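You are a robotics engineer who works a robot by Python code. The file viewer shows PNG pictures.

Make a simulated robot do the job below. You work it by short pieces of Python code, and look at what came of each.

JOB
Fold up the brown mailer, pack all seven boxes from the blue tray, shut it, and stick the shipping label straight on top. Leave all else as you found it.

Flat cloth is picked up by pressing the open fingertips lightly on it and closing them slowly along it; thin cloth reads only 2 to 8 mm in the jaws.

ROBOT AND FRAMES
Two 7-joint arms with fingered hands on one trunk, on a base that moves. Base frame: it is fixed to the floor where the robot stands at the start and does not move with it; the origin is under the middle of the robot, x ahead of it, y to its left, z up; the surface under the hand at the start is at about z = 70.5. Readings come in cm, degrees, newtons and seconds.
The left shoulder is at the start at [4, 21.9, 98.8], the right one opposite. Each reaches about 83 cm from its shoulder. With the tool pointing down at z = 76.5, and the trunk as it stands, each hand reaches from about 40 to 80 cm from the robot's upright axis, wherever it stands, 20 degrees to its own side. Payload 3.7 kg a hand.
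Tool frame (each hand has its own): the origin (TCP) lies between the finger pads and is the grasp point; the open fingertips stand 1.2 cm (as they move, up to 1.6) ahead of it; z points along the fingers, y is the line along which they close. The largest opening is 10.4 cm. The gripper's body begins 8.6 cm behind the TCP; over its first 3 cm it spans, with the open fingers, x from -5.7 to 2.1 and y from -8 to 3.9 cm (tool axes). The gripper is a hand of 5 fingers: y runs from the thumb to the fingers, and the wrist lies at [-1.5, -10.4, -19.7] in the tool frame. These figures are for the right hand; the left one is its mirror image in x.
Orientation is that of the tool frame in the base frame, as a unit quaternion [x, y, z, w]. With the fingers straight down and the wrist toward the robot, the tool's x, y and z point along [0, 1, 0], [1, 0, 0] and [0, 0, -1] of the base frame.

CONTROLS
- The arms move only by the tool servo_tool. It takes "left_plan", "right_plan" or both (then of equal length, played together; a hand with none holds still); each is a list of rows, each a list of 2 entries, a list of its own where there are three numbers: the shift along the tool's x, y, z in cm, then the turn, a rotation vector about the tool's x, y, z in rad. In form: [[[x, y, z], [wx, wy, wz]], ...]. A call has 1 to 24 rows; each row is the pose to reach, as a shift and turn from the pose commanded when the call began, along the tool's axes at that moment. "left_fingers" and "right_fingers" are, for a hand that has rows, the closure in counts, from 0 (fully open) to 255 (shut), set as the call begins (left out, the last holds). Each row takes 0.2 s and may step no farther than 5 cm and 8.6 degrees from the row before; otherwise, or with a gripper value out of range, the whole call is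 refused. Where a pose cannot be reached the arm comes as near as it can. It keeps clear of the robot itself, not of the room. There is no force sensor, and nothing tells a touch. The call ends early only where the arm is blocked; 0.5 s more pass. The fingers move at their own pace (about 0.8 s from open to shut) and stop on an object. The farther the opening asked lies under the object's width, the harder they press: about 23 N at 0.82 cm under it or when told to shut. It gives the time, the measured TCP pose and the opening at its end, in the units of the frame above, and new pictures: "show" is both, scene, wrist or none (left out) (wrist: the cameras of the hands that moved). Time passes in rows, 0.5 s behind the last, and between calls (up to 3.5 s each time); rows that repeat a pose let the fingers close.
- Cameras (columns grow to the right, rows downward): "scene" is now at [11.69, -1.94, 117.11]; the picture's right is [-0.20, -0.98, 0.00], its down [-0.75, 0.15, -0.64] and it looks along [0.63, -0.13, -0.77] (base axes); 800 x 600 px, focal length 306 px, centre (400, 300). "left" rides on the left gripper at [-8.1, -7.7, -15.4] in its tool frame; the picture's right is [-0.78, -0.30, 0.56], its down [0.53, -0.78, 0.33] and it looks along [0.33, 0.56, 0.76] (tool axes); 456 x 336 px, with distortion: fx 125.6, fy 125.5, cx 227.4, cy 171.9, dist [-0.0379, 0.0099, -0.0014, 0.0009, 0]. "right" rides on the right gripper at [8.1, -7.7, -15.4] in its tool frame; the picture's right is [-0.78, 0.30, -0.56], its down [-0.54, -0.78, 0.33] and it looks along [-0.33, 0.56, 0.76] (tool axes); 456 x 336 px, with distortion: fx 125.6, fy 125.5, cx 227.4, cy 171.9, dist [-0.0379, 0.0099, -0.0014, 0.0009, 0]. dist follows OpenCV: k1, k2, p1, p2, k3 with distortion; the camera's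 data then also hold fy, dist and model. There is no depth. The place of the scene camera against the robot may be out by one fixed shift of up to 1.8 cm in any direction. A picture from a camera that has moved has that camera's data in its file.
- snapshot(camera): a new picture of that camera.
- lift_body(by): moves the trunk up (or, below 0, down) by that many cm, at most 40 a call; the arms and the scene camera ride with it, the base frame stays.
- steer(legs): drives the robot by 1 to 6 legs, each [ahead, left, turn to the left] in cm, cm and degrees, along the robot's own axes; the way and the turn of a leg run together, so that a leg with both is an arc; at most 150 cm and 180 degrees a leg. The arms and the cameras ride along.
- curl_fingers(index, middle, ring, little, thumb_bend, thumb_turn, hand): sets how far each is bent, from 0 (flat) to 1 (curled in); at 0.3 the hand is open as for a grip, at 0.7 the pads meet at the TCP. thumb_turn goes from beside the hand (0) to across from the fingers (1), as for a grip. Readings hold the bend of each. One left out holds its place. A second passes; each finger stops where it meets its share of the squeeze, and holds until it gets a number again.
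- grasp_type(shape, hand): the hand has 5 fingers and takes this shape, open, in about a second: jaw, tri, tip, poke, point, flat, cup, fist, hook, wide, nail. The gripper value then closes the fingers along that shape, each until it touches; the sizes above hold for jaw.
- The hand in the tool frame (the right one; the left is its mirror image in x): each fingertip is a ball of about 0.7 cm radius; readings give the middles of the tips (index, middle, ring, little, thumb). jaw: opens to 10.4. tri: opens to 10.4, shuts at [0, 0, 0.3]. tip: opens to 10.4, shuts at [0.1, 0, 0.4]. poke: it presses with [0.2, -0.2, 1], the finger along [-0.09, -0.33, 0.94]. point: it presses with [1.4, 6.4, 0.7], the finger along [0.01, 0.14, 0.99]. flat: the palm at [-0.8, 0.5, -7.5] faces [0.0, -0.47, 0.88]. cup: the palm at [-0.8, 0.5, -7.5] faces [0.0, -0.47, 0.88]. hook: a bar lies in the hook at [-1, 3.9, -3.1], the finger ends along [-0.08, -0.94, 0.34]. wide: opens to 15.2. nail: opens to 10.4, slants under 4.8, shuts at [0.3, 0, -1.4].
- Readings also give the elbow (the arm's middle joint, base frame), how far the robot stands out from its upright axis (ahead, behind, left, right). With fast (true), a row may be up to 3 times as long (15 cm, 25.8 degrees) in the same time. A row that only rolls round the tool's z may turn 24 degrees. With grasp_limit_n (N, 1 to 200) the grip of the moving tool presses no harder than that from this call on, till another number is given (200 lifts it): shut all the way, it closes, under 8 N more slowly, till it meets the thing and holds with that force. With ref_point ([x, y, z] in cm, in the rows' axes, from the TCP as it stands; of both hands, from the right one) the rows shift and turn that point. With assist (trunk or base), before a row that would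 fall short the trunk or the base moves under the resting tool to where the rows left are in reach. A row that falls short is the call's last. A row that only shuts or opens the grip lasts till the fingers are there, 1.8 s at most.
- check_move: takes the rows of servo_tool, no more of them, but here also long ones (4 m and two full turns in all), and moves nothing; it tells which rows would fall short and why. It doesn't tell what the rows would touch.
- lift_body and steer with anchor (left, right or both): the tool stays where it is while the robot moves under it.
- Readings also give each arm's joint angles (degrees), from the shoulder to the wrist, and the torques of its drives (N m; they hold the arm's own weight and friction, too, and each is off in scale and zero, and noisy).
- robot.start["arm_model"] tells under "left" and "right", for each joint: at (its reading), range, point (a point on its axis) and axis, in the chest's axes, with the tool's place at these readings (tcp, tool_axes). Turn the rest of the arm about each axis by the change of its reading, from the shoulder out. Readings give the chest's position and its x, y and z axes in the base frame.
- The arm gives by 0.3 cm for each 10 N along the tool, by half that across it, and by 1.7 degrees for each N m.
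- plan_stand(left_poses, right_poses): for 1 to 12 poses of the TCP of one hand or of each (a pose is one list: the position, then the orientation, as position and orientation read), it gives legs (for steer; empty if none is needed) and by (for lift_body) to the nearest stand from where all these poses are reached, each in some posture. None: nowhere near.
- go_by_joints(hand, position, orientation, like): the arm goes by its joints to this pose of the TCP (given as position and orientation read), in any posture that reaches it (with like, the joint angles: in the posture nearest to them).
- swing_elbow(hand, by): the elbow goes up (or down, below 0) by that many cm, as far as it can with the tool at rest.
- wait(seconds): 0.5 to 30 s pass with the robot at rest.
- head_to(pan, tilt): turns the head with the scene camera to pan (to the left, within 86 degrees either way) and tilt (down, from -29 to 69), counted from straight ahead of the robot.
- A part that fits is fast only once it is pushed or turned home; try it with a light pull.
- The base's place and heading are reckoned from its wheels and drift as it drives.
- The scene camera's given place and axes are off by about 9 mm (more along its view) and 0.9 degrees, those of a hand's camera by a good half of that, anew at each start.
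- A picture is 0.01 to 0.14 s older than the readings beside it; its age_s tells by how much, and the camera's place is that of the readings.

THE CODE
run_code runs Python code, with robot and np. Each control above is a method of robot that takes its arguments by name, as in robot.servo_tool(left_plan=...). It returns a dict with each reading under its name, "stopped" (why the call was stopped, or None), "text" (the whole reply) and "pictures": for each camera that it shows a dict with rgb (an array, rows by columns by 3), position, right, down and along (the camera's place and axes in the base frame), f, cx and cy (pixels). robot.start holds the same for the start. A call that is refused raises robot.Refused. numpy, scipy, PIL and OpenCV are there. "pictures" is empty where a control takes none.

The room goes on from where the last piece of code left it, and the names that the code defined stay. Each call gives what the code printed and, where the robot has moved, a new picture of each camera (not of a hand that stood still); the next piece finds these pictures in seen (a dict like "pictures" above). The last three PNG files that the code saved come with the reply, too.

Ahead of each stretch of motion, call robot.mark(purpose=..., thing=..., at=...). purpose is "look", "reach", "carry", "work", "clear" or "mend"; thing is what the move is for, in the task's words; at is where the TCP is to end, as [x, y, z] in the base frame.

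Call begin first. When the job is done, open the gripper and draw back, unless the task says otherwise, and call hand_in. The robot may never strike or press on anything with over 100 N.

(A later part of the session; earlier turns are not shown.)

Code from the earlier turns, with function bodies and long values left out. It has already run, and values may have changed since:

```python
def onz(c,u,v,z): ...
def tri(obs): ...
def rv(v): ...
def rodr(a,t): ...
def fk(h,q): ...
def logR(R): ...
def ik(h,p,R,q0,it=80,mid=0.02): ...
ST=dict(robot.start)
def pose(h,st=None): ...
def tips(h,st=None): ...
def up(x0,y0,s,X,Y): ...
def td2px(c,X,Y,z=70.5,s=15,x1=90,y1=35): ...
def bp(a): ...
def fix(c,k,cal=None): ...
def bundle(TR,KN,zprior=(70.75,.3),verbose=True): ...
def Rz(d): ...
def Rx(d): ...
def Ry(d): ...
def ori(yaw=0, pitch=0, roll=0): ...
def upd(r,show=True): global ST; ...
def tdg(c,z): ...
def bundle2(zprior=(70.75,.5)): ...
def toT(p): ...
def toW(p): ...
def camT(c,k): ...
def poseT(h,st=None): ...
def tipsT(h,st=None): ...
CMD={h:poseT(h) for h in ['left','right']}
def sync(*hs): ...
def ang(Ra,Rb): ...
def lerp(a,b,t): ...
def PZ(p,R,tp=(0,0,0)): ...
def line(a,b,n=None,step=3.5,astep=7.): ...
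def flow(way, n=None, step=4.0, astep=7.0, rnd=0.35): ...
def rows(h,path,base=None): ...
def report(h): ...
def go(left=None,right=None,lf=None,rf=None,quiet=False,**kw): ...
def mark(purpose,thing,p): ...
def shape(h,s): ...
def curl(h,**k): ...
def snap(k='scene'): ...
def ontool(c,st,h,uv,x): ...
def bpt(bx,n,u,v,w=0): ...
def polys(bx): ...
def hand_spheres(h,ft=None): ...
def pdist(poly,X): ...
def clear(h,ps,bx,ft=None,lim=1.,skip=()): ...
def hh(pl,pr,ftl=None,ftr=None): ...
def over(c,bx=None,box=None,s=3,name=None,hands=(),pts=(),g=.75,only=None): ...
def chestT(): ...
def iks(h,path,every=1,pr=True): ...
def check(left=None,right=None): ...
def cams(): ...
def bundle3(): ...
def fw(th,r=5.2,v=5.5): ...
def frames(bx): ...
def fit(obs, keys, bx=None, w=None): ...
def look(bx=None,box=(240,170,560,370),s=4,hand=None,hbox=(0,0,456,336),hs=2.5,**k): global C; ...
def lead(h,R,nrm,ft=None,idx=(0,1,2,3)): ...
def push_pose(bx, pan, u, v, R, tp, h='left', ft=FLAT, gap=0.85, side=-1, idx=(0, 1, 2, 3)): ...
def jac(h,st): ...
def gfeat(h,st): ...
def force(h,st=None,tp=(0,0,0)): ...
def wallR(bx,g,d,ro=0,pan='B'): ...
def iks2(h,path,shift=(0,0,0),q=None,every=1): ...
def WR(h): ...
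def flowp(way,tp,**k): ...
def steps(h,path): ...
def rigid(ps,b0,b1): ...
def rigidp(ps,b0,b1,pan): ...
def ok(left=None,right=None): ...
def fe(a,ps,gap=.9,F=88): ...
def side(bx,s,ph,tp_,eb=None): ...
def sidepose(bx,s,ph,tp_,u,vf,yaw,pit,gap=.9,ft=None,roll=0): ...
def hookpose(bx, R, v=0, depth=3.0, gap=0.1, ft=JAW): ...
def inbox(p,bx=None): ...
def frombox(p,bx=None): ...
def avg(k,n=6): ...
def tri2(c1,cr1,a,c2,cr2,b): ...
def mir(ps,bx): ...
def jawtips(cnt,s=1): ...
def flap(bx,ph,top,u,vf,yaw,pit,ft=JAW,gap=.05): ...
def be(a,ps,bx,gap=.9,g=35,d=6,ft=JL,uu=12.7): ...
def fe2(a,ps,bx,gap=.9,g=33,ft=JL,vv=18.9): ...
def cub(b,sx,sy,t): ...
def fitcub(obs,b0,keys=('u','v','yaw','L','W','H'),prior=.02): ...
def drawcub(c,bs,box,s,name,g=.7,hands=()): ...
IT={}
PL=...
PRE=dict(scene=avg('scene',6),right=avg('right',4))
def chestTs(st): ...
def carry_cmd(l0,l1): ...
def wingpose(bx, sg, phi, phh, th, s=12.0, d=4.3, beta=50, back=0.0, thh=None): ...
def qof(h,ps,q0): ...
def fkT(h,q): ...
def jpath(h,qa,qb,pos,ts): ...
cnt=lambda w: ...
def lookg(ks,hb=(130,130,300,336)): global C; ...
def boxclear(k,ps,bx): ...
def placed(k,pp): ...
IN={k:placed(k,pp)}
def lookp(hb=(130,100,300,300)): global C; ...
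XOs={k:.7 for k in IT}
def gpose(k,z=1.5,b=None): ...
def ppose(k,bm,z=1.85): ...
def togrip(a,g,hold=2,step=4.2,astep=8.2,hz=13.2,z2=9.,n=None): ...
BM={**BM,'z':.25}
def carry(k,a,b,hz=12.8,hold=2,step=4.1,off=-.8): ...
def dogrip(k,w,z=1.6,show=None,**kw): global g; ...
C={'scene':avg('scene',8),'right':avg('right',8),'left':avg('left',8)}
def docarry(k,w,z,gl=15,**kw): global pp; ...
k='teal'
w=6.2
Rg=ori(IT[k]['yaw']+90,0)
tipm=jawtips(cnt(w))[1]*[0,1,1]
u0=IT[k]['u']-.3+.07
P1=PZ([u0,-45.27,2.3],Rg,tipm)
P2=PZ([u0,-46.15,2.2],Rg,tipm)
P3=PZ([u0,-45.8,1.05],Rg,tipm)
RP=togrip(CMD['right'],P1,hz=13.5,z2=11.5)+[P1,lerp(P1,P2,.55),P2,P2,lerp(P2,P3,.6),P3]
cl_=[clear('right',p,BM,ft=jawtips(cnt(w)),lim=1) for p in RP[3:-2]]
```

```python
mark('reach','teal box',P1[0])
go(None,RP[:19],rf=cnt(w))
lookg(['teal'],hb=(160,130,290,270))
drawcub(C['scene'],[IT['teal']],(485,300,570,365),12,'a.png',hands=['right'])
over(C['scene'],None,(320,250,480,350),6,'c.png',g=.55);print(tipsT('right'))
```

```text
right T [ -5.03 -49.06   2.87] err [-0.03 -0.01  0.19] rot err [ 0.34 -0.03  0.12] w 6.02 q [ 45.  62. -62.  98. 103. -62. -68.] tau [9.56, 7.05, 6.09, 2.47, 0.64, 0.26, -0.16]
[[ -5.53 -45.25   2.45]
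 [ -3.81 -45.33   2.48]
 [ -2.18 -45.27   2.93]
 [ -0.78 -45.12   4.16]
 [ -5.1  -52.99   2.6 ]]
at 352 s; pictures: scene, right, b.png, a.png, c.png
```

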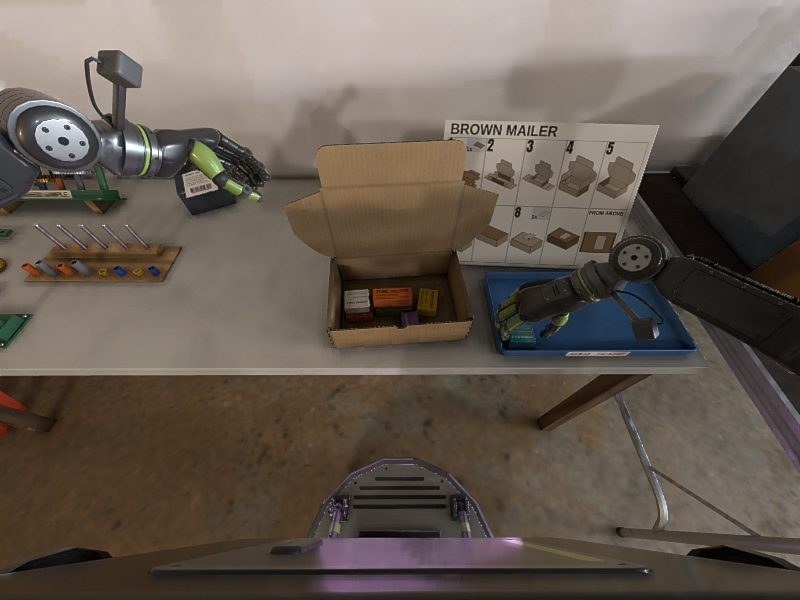

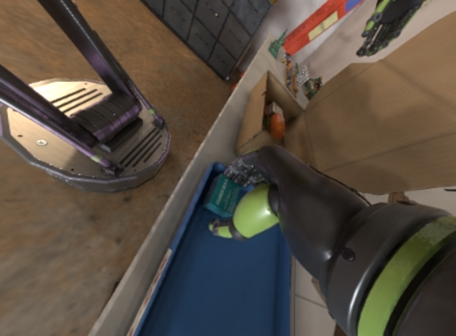

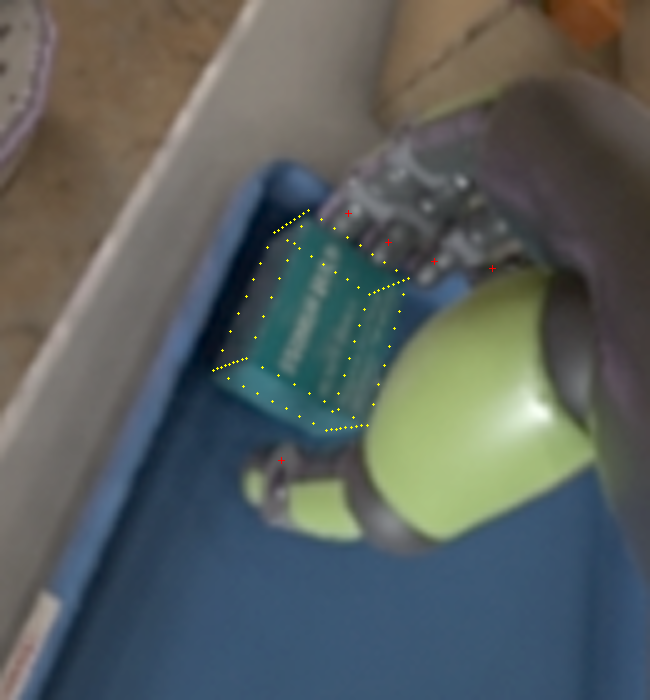

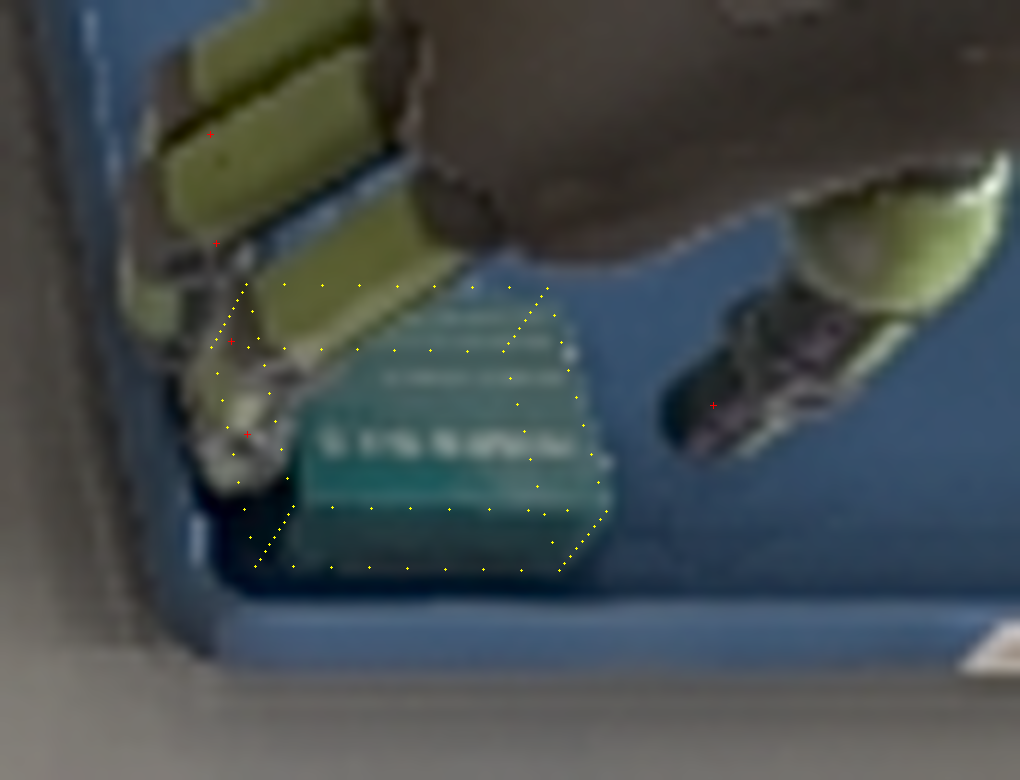

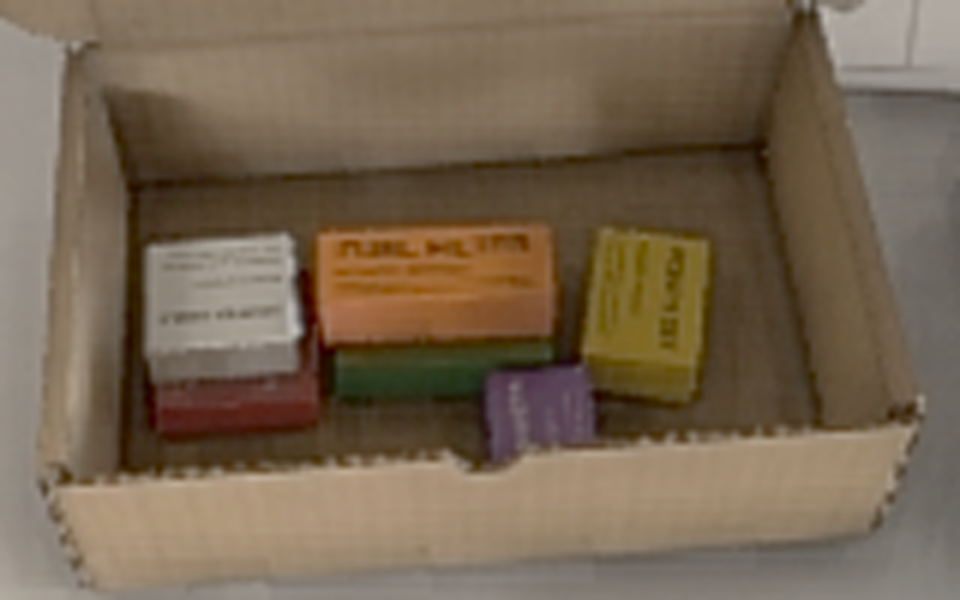

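```python
P1b=PZ([u0,-45.4,2.0],Rg,tipm);P2=PZ([u0,-46.15,1.9],Rg,tipm);P3=PZ([u0,-45.85,.9],Rg,tipm)
mark('reach','teal box',P3[0])
go(None,[P1b,lerp(P1b,P2,.6),P2,lerp(P2,P3,.6),P3])
lookg(['teal'],hb=(160,130,290,270))
drawcub(C['scene'],[IT['teal']],(485,300,570,365),12,'a.png',hands=['right']);print(tipsT('right'))
```

```text
right T [ -5.07 -49.62   1.4 ] err [-0.07  0.01  0.12] rot err [ 0.34 -0.03  0.01] w 6.0 q [ 44.  61. -63.  95. 104. -61. -71.] tau [9.19, 6.17, 5.64, 2.65, 0.6, 0.19, -0.18]
[[ -5.56 -45.8    0.98]
 [ -3.82 -45.95   1.04]
 [ -2.21 -45.84   1.46]
 [ -0.82 -45.68   2.69]
 [ -5.16 -53.55   1.13]]
at 353 s; pictures: scene, right, b.png, a.png
```

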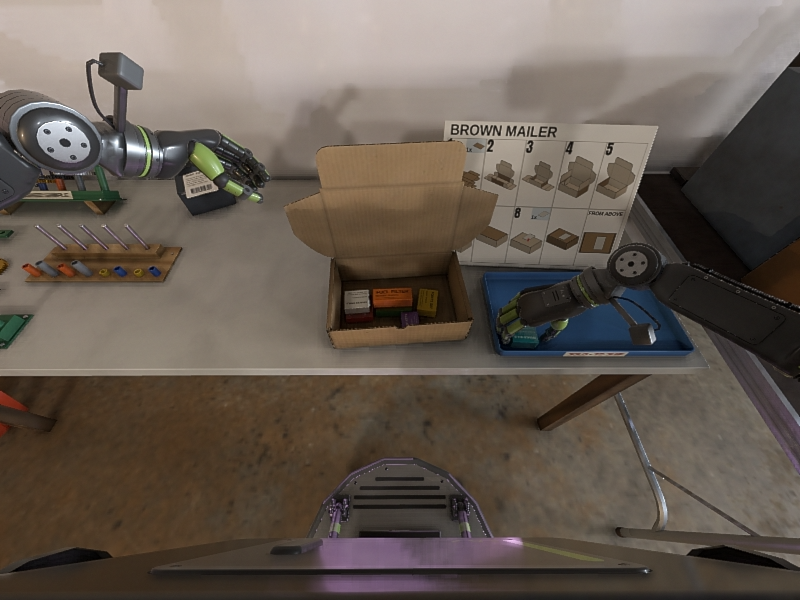

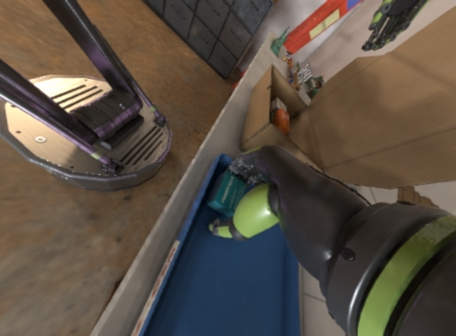

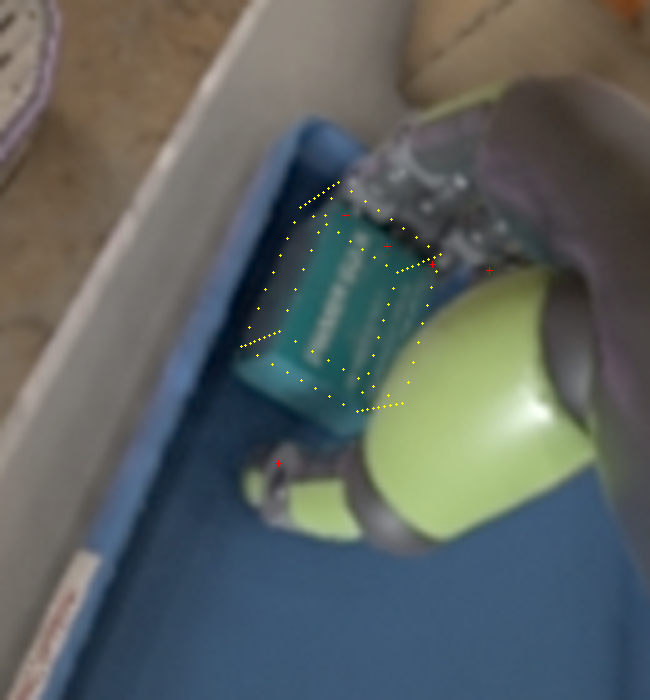

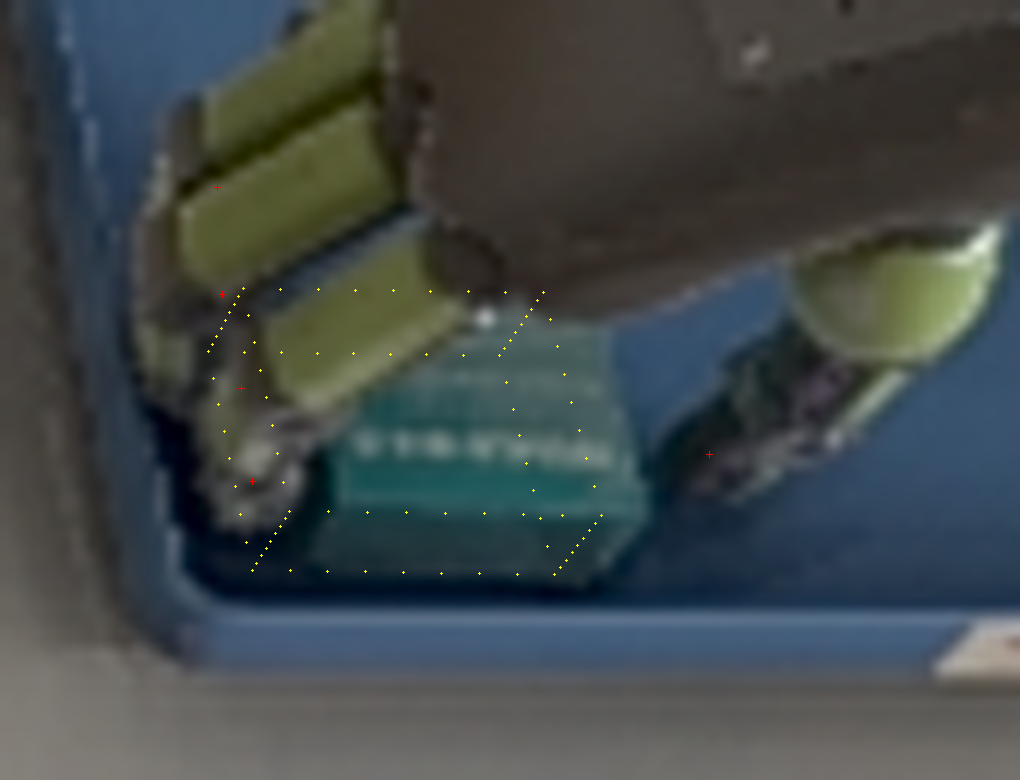

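```python
Y=np.array([inbox(onz(C['scene'],*up(320,250,6,X,Y_),2.8),BM) for X,Y_ in[(598,229),(712,238),(705,372),(584,358)]]);print(Y.round(2),Y.mean(0))
yc=Y.mean(0);yy=np.degrees(np.arctan2(*((Y[0]+Y[1]-Y[2]-Y[3])[[1,0]])));print(yy)
IT['teal']['v']=-49.6;IT['yellow']['H']=2.2
PL['teal']=(yc[0]-.15,yc[1]+.1,-6,'yellow')
docarry('teal',4.85,1.72,hold=3)
```

```text
[[ 3.31 -5.05  2.55]
 [ 2.53 -9.11  2.55]
 [-3.15 -7.94  2.55]
 [-2.21 -3.86  2.55]] [ 0.12 -6.49  2.55]
-11.901234110723276
[] 3.7 (np.float64(4.04), np.float64(6.9), 21)
right T [  2.99 -30.06   4.3 ] err [-0.05  0.09  0.13] rot err [0.26 0.22 0.23] w 4.26 q [ 53.  27. -75. 106.  23. -85.  74.] tau [12.27, 1.33, 5.89, 3.52, -0.68, 0.24, -0.16]
[[0.67, 2.98, 0.41], [-1.1, 2.97, 0.43], [-2.89, 2.52, 0.01], [-4.32, 2.69, -1.19], [-0.07, -2.93, 0.32]]
at 358 s; pictures: scene, right, a.png, b.png
```

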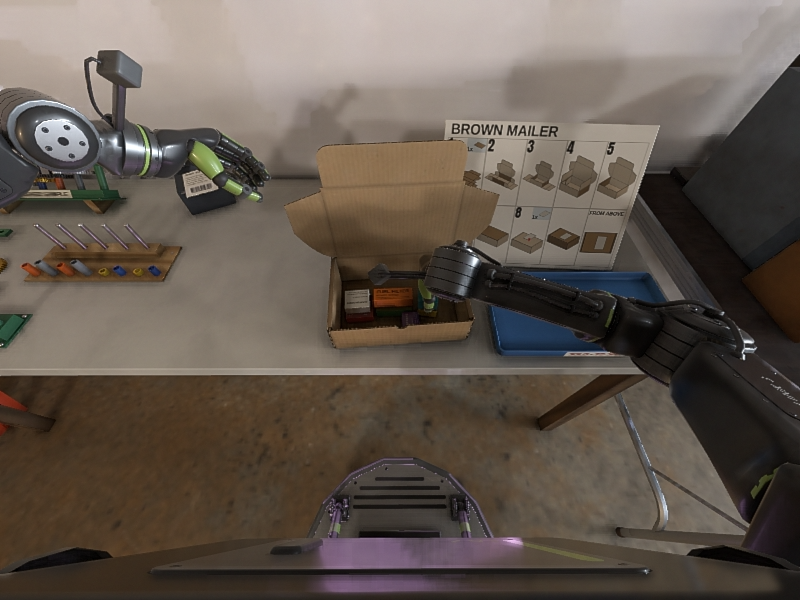

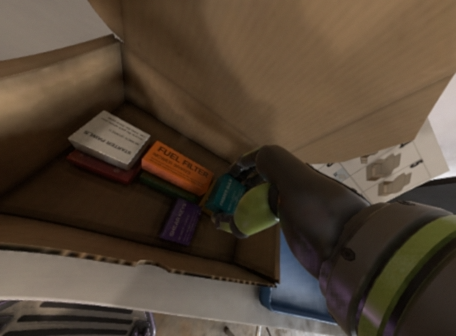

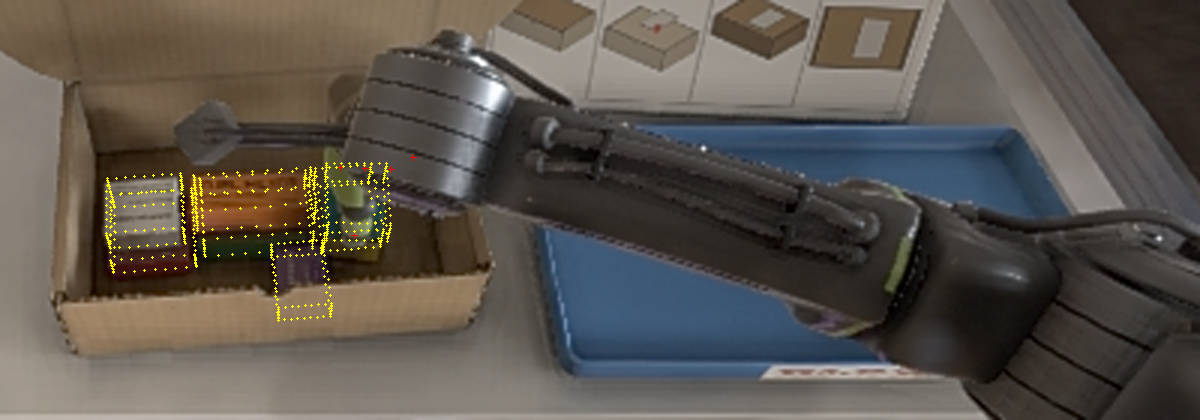

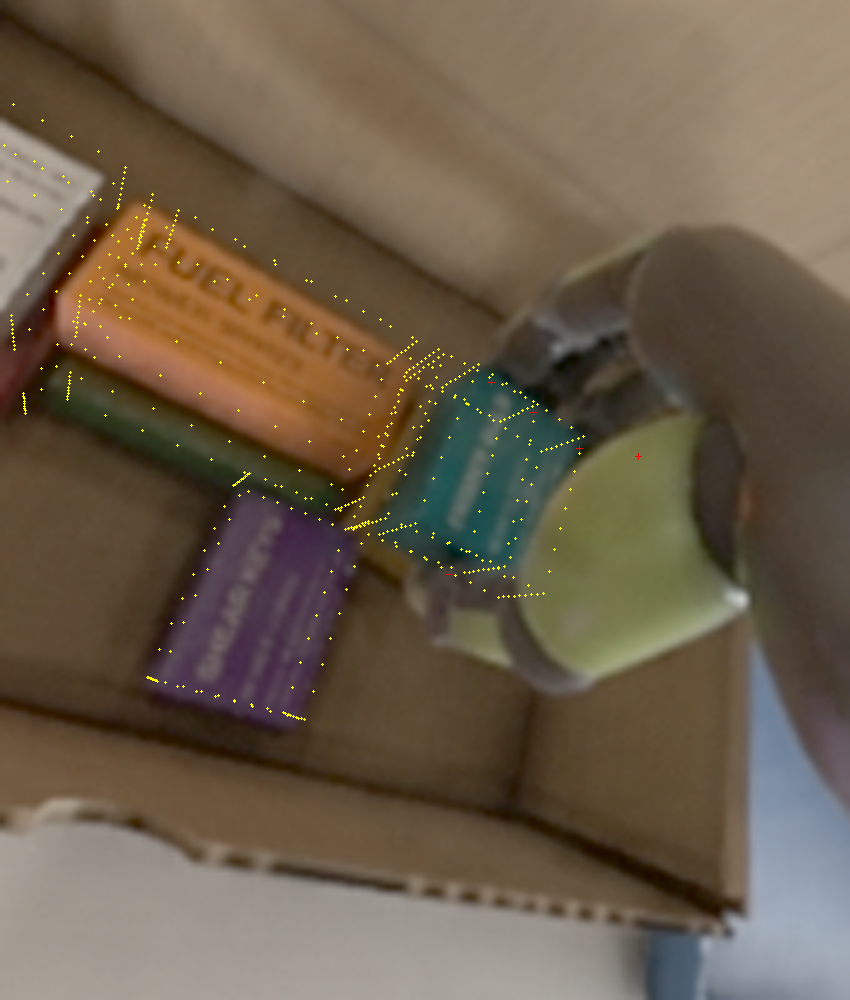

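```python
def tuckpose(bx,psi,pit,dt=5.2,back=0.,v=1.,th=None,yaw=0):
    b={**bx,'tuck':psi};
    if th is not None:b['lid']=th
    R=ori(bx['yaw']+yaw,pit);return (bpt(b,'tuck',33.2+dt,v)-R[:,2]*back,R)
BM={**BM,'z':.35}
a=CMD['right'];t0=tuckpose(BM,0,20);t1=tuckpose(BM,0,20,back=3.6)
way=[a,(a[0]+[0,0,9],a[1]),(frombox([-.5,0,27],BM),ori(BM['yaw'],12)),(frombox([3,1,34.5],BM),t0[1]),(t1[0]+[.6,0,.5],t1[1]),t0]
RP=[a]*2+flow(way,step=3.6,rnd=.4)
for p in RP: print(inbox(p[0],BM).round(1),clear('right',p,BM,ft=jawtips(cnt(5.6)),lim=1.2),hh(CMD['left'],p,jawtips(170,-1),jawtips(120))[0])
ARC=[tuckpose(BM,ps,np.interp(ps,[0,30,60,100],[20,45,65,85])) for ps in np.linspace(0,100,15)[1:]]
for ps,p in zip(np.linspace(0,100,15)[1:],ARC): print(round(ps),inbox(p[0],BM).round(1),clear('right',p,{**BM,'tuck':ps},ft=jawtips(250),lim=1.2))
print(steps('right',RP+ARC),ok(None,RP+ARC));iks('right',RP+ARC,every=4);
```

```text
[ 0.  -6.1  3.8] ['eBR/lit 1.2', 'sR/lit 0.8', 'iR/lit 0.8'] 20.2
[ 0.  -6.1  3.8] ['eBR/lit 1.2', 'sR/lit 0.8', 'iR/lit 0.8'] 20.2
[ 0.  -6.1  6.2] ['sR/lit 1.1', 'iR/lit 1.1'] 19.8
[ 0.  -6.1  9.5] [] 19.6
[-0.  -5.6 12.8] [] 19.7
[-0.1 -4.6 16. ] [] 20.2
[-0.2 -3.4 19.1] [] 19.5
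[-0.3 -2.1 22.2] [] 18.2
[-0.2 -0.9 25.3] [] 17.1
[ 0.3  0.1 28.4] [] 16.3
[ 1.6  0.6 31.5] [] 15.6
[ 3.6  0.9 34. ] [] 14.7
[ 6.9  1.  33.7] [] 13.2
[ 8.1  1.  31.3] [] 12.6
[ 8.4  1.  29.8] [] 12.6
7 [ 7.7  1.  29.8] ['tuck/th -0.2']
14 [ 7.1  1.  29.6] ['tuck/th -0.2']
21 [ 6.5  1.  29.4] ['tuck/th -0.2']
29 [ 5.9  1.  29.1] ['tuck/th -0.2']
36 [ 5.3  1.  28.8] ['tuck/th -0.1']
43 [ 4.8  1.  28.4] ['tuck/th -0.1']
50 [ 4.4  1.  27.9] ['tuck/th -0.1']
57 [ 4.   1.  27.4] ['tuck/th -0.1']
64 [ 3.7  1.  26.8] ['tuck/th -0.1']
71 [ 3.5  1.  26.2] ['tuck/th -0.0']
79 [ 3.3  1.  25.6] ['tuck/idx -0.0']
86 [ 3.2  1.  24.9] ['tuck/th -0.1']
93 [ 3.2  1.  24.3] ['tuck/th -0.2']
100 [ 3.3  1.  23.7] ['tuck/th -0.4']
(np.float64(3.34), np.float64(5.95), 29) True
0 e0.0 m31(j6) [ 55.  27. -76. 105.  23. -84.  75.] elbow [-18. -59.  23.]
4 e0.0 m30(j6) [ 79.  29. -89. 112.  41. -85.  85.] elbow [-13. -60.  34.]
8 e0.0 m28(j4) [102.  23. -94. 116.  52. -86.  92.] elbow [-12. -57.  45.]
12 e0.0 m34(j6) [108.  18. -92. 102.  51. -81.  84.] elbow [-12. -54.  48.]
16 e0.0 m28(j6) [ 93.  19. -89. 111.  24. -87.  88.] elbow [-11. -55.  41.]
20 e0.0 m25(j4) [ 38.   8. -54. 119. -34. -76.  51.] elbow [-21. -49.  15.]
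24 e0.0 m29(j4) [ 28.  12. -59. 115. -63. -61.  70.] elbow [-26. -51.  12.]
28 e0.0 m37(j2) [ 26.  14. -63. 103. -91. -60.  96.] elbow [-27. -52.  11.]
at 358 s; pictures: scene
```

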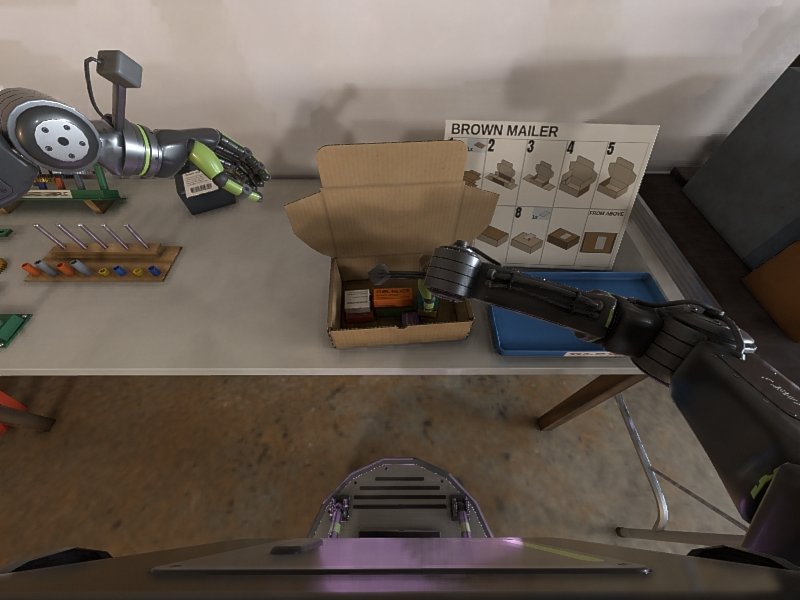

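```python
mark('reach','tuck flap of the mailer lid',t0[0])
go(None,RP,rf=cnt(5.6))
look(BM,box=(270,100,520,360),s=4,hand=['right','left'],hs=2.4,only=['lid','tuck','wL','wR','F'])
```

```text
right T [ 10.69 -22.31  30.25] err [-0.08  0.09  0.1 ] rot err [ 0.09  0.09 -0.21] w 5.6 q [ 79.  14. -66. 101.  27. -94.  65.] tau [14.61, 0.39, 6.12, 1.19, -0.85, 0.46, -0.19]
at 362 s; pictures: scene, right, a.png, b.png, c.png
```

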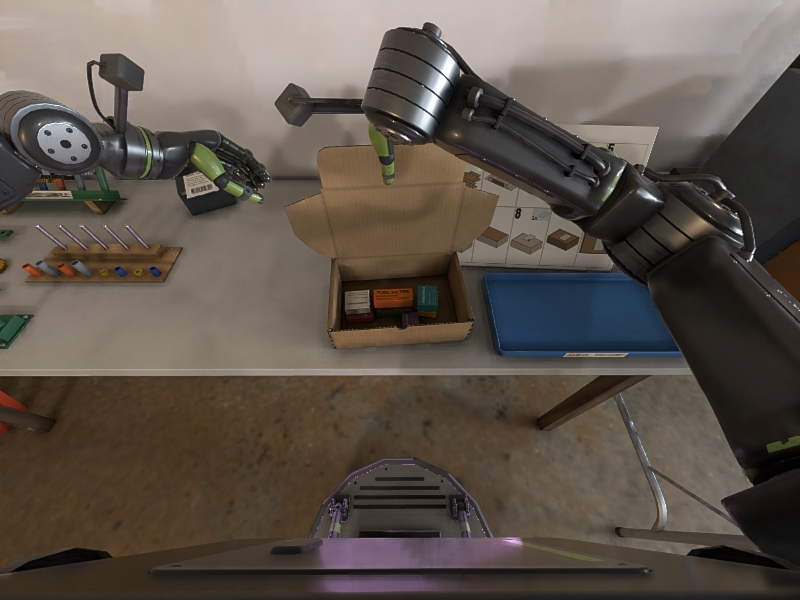

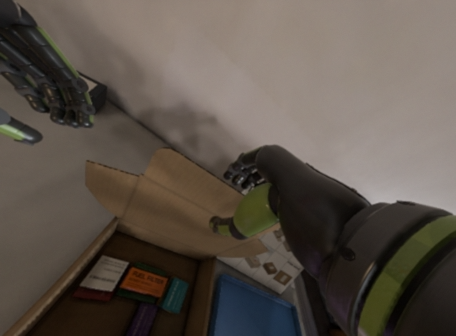

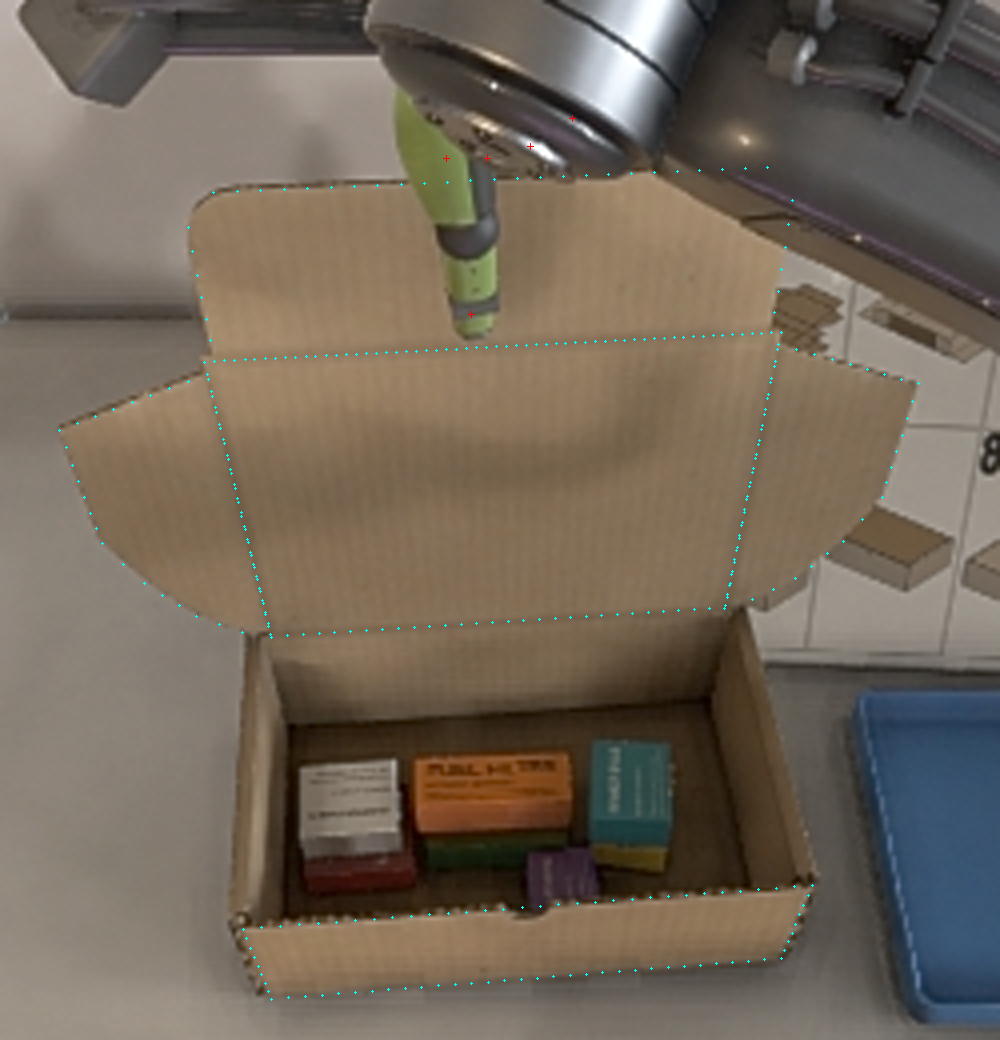

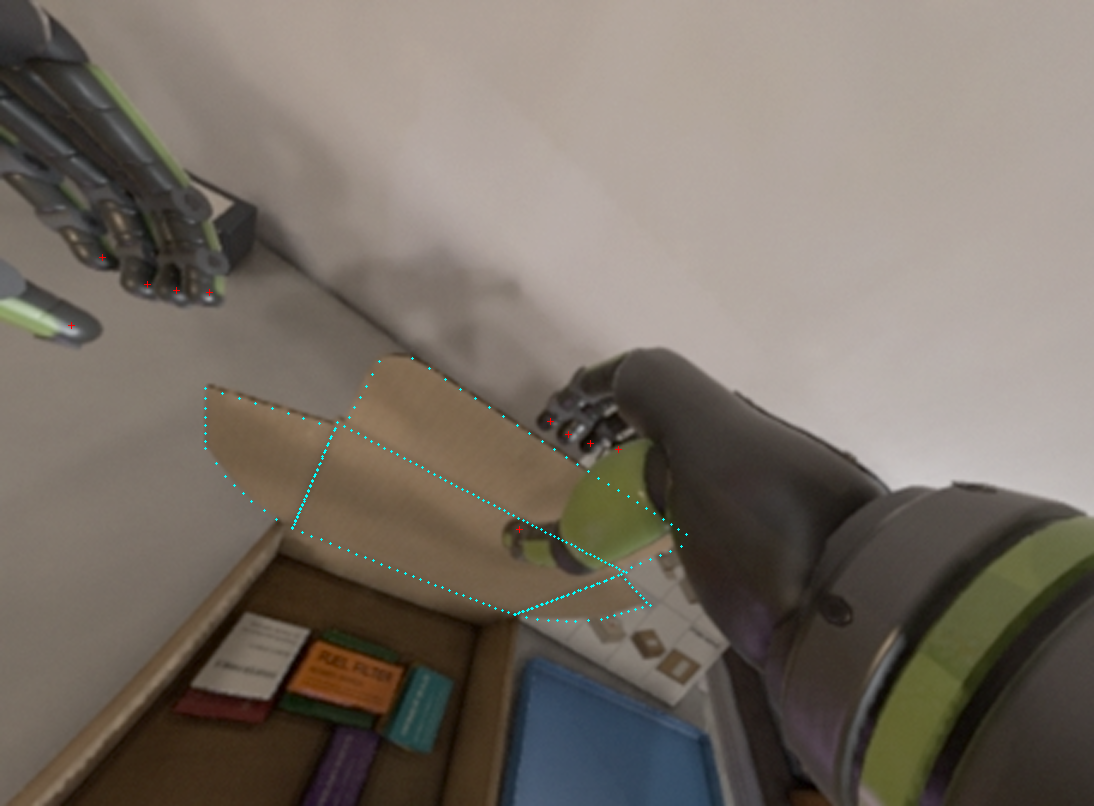

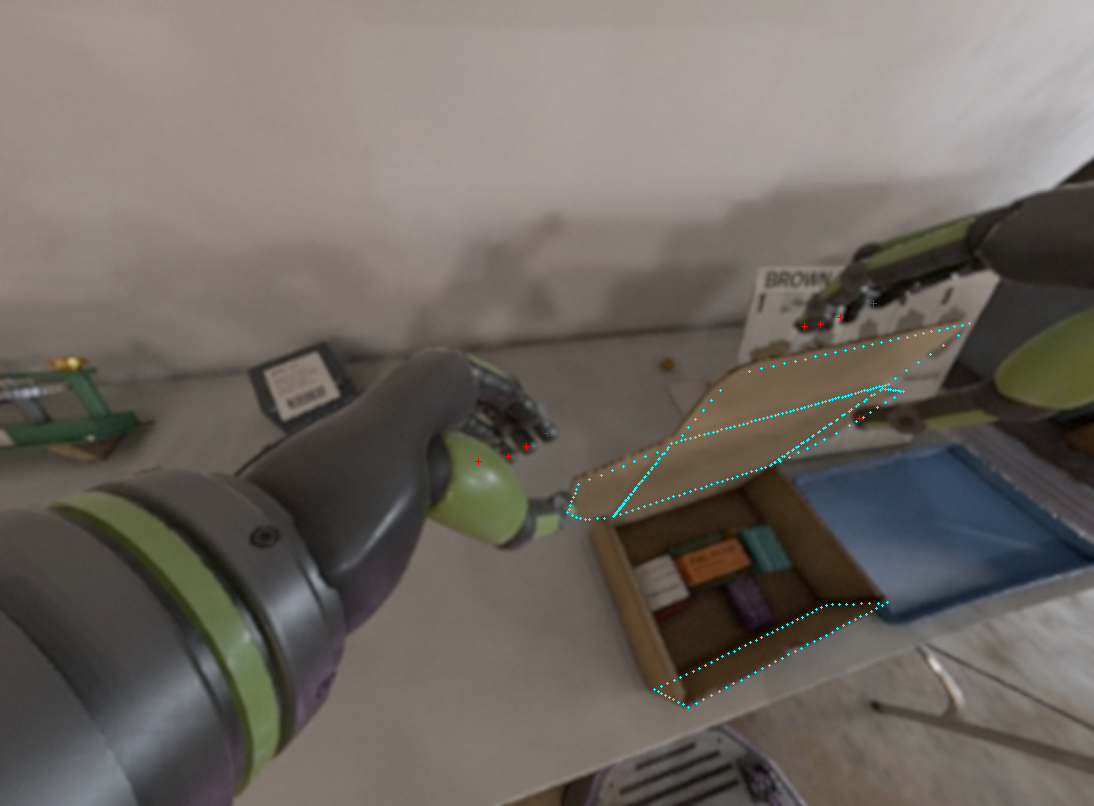

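```python
mark('work','tuck flap of the mailer lid (fold)',ARC[-1][0])
go(None,[CMD['right']]+ARC[:7],rf=255,grasp_limit_n=200)
print(force('right'),ST['right_fingertips'])
look({**BM,'tuck':50},box=(270,100,520,360),s=4,hand=['right','left'],hs=2.4,only=['lid','tuck','wL','wR','F'])
```

```text
right T [  6.61 -22.63  29.06] err [-0.2   0.09  0.8 ] rot err [ 0.   -0.27  0.31] w 0.01 q [ 69.  20. -88. 120. -26. -93.  84.] tau [8.56, 0.4, 3.54, 0.29, 0.51, -0.13, -0.01]
[  1.13   1.32 -34.12] [[0.66, 0.37, 0.35], [-1.2, 0.52, 0.19], [-2.78, 0.32, 0.11], [-4.22, 0.7, -1.14], [0.0, -0.91, 0.19]]
at 366 s; pictures: scene, right, a.png, b.png, c.png
```

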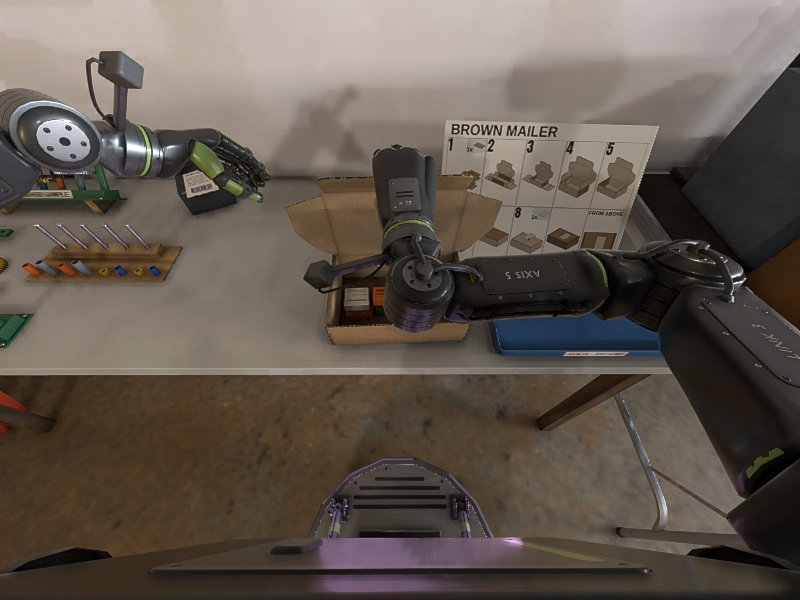

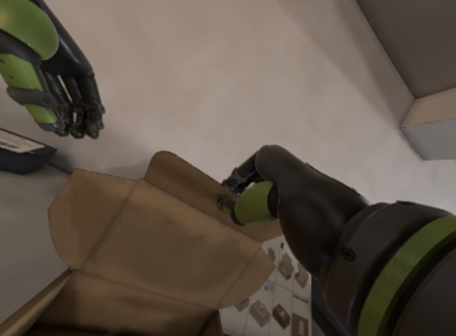

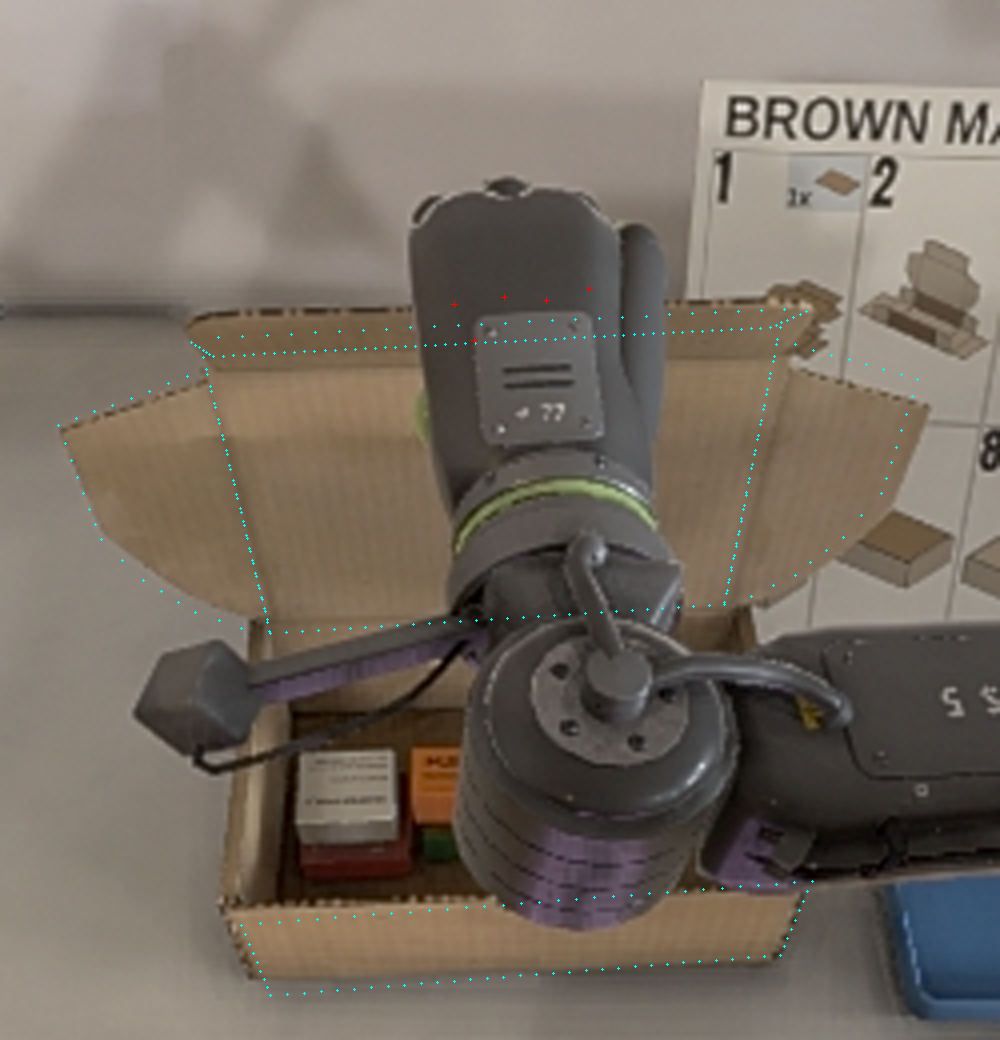

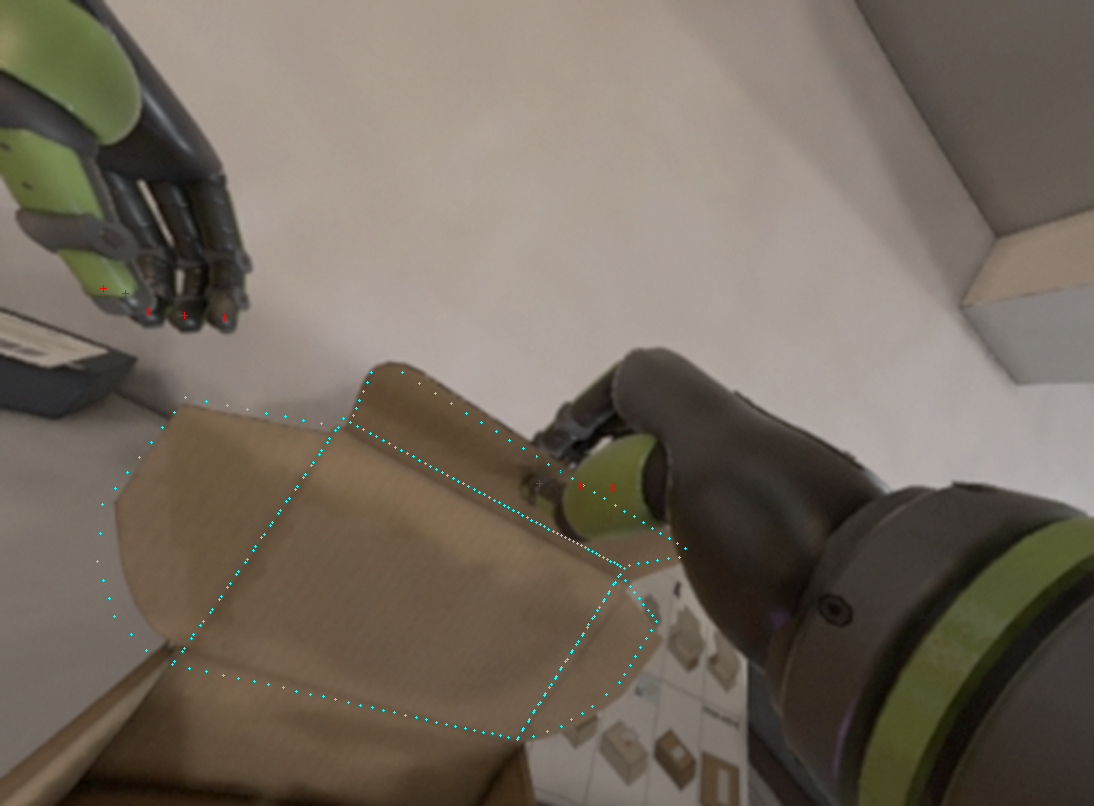

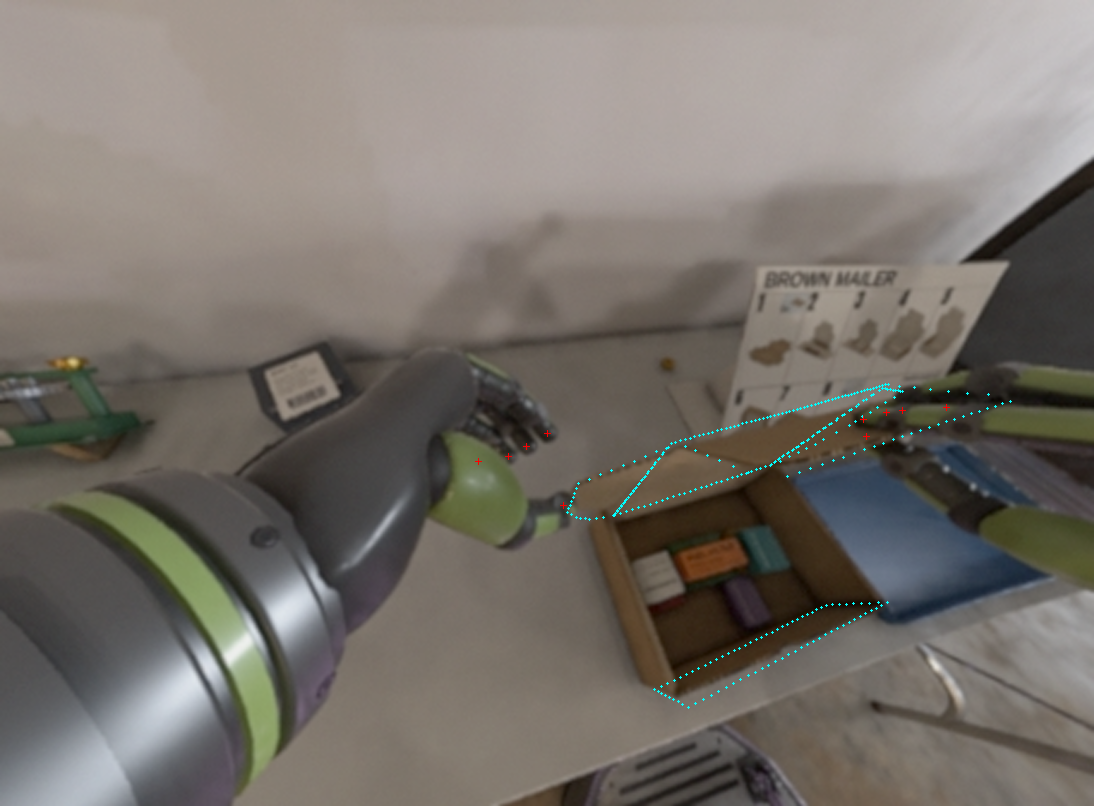

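```python
A=(270,100,4);Bc=(0,0,2.4)
cs,cr_,cl=C['scene'],C['right'],C['left']
b=fit([(cs,A,[('F',-8.6,12.9,254,978),('F',-8.6,-12.9,778,958),('F',-16.35,12.9,226,908),('wL',30.2,18.9,62,431),('wR',30.2,-18.9,930,406),('lid',33.2,-12.1,790,357),('lid',16.4,-12.1,738,603),('lid',16.4,12.1,265,617),('tuck',40.3,10.3,215,314),('tuck',40.3,-10.3,785,299)]),
(cr_,Bc,[('wL',30.2,18.9,184,406),('wL',23.6,18.9,115,500),('lid',33.2,12.1,347,426),('tuck',40.3,10.3,400,363)]),
(cl,Bc,[('F',-16.35,12.9,672,697),('F',-16.35,-12.9,880,603),('wL',30.2,18.9,577,482)])],['u','v','yaw','lid','tuck','z','pit'],{**BM,'tuck':45})
over(cs,b,(270,100,520,360),4,'a.png');over(cr_,b,(0,100,330,336),3.2,'b.png')
print(inbox(poseT('right')[0],b),(poseT('right')[0]-frames(b)['tuck'][1])@frames(b)['tuck'][0])
print('card top-left',tri([(PRE['scene'],559,111),(cs,446,120),(cl,757/2.4,267/2.4)]),'top-right',tri([(PRE['scene'],767,115),(cs,659,125),(cl,1008/2.4,261/2.4)]))
```

```text
{'u': 3.01, 'v': -23.79, 'yaw': 2.35, 'lid': 5.35, 'tuck': 34.46, 'z': 0.09, 'pit': -0.35} rms 1.25 max 3.5
[ 3.47  1.01 28.99] [38.8   1.01 -0.31]
card top-left (array([ 30.92, -33.76,  26.07]), [0.2790302156394996, 0.1478484970270572, 0.14412546880245192]) top-right (array([ 28.33, -75.43,  26.4 ]), [0.29683588458213966, 0.2054860080301111, 0.1103354941014013])
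at 366 s; pictures: a.png, b.png
```

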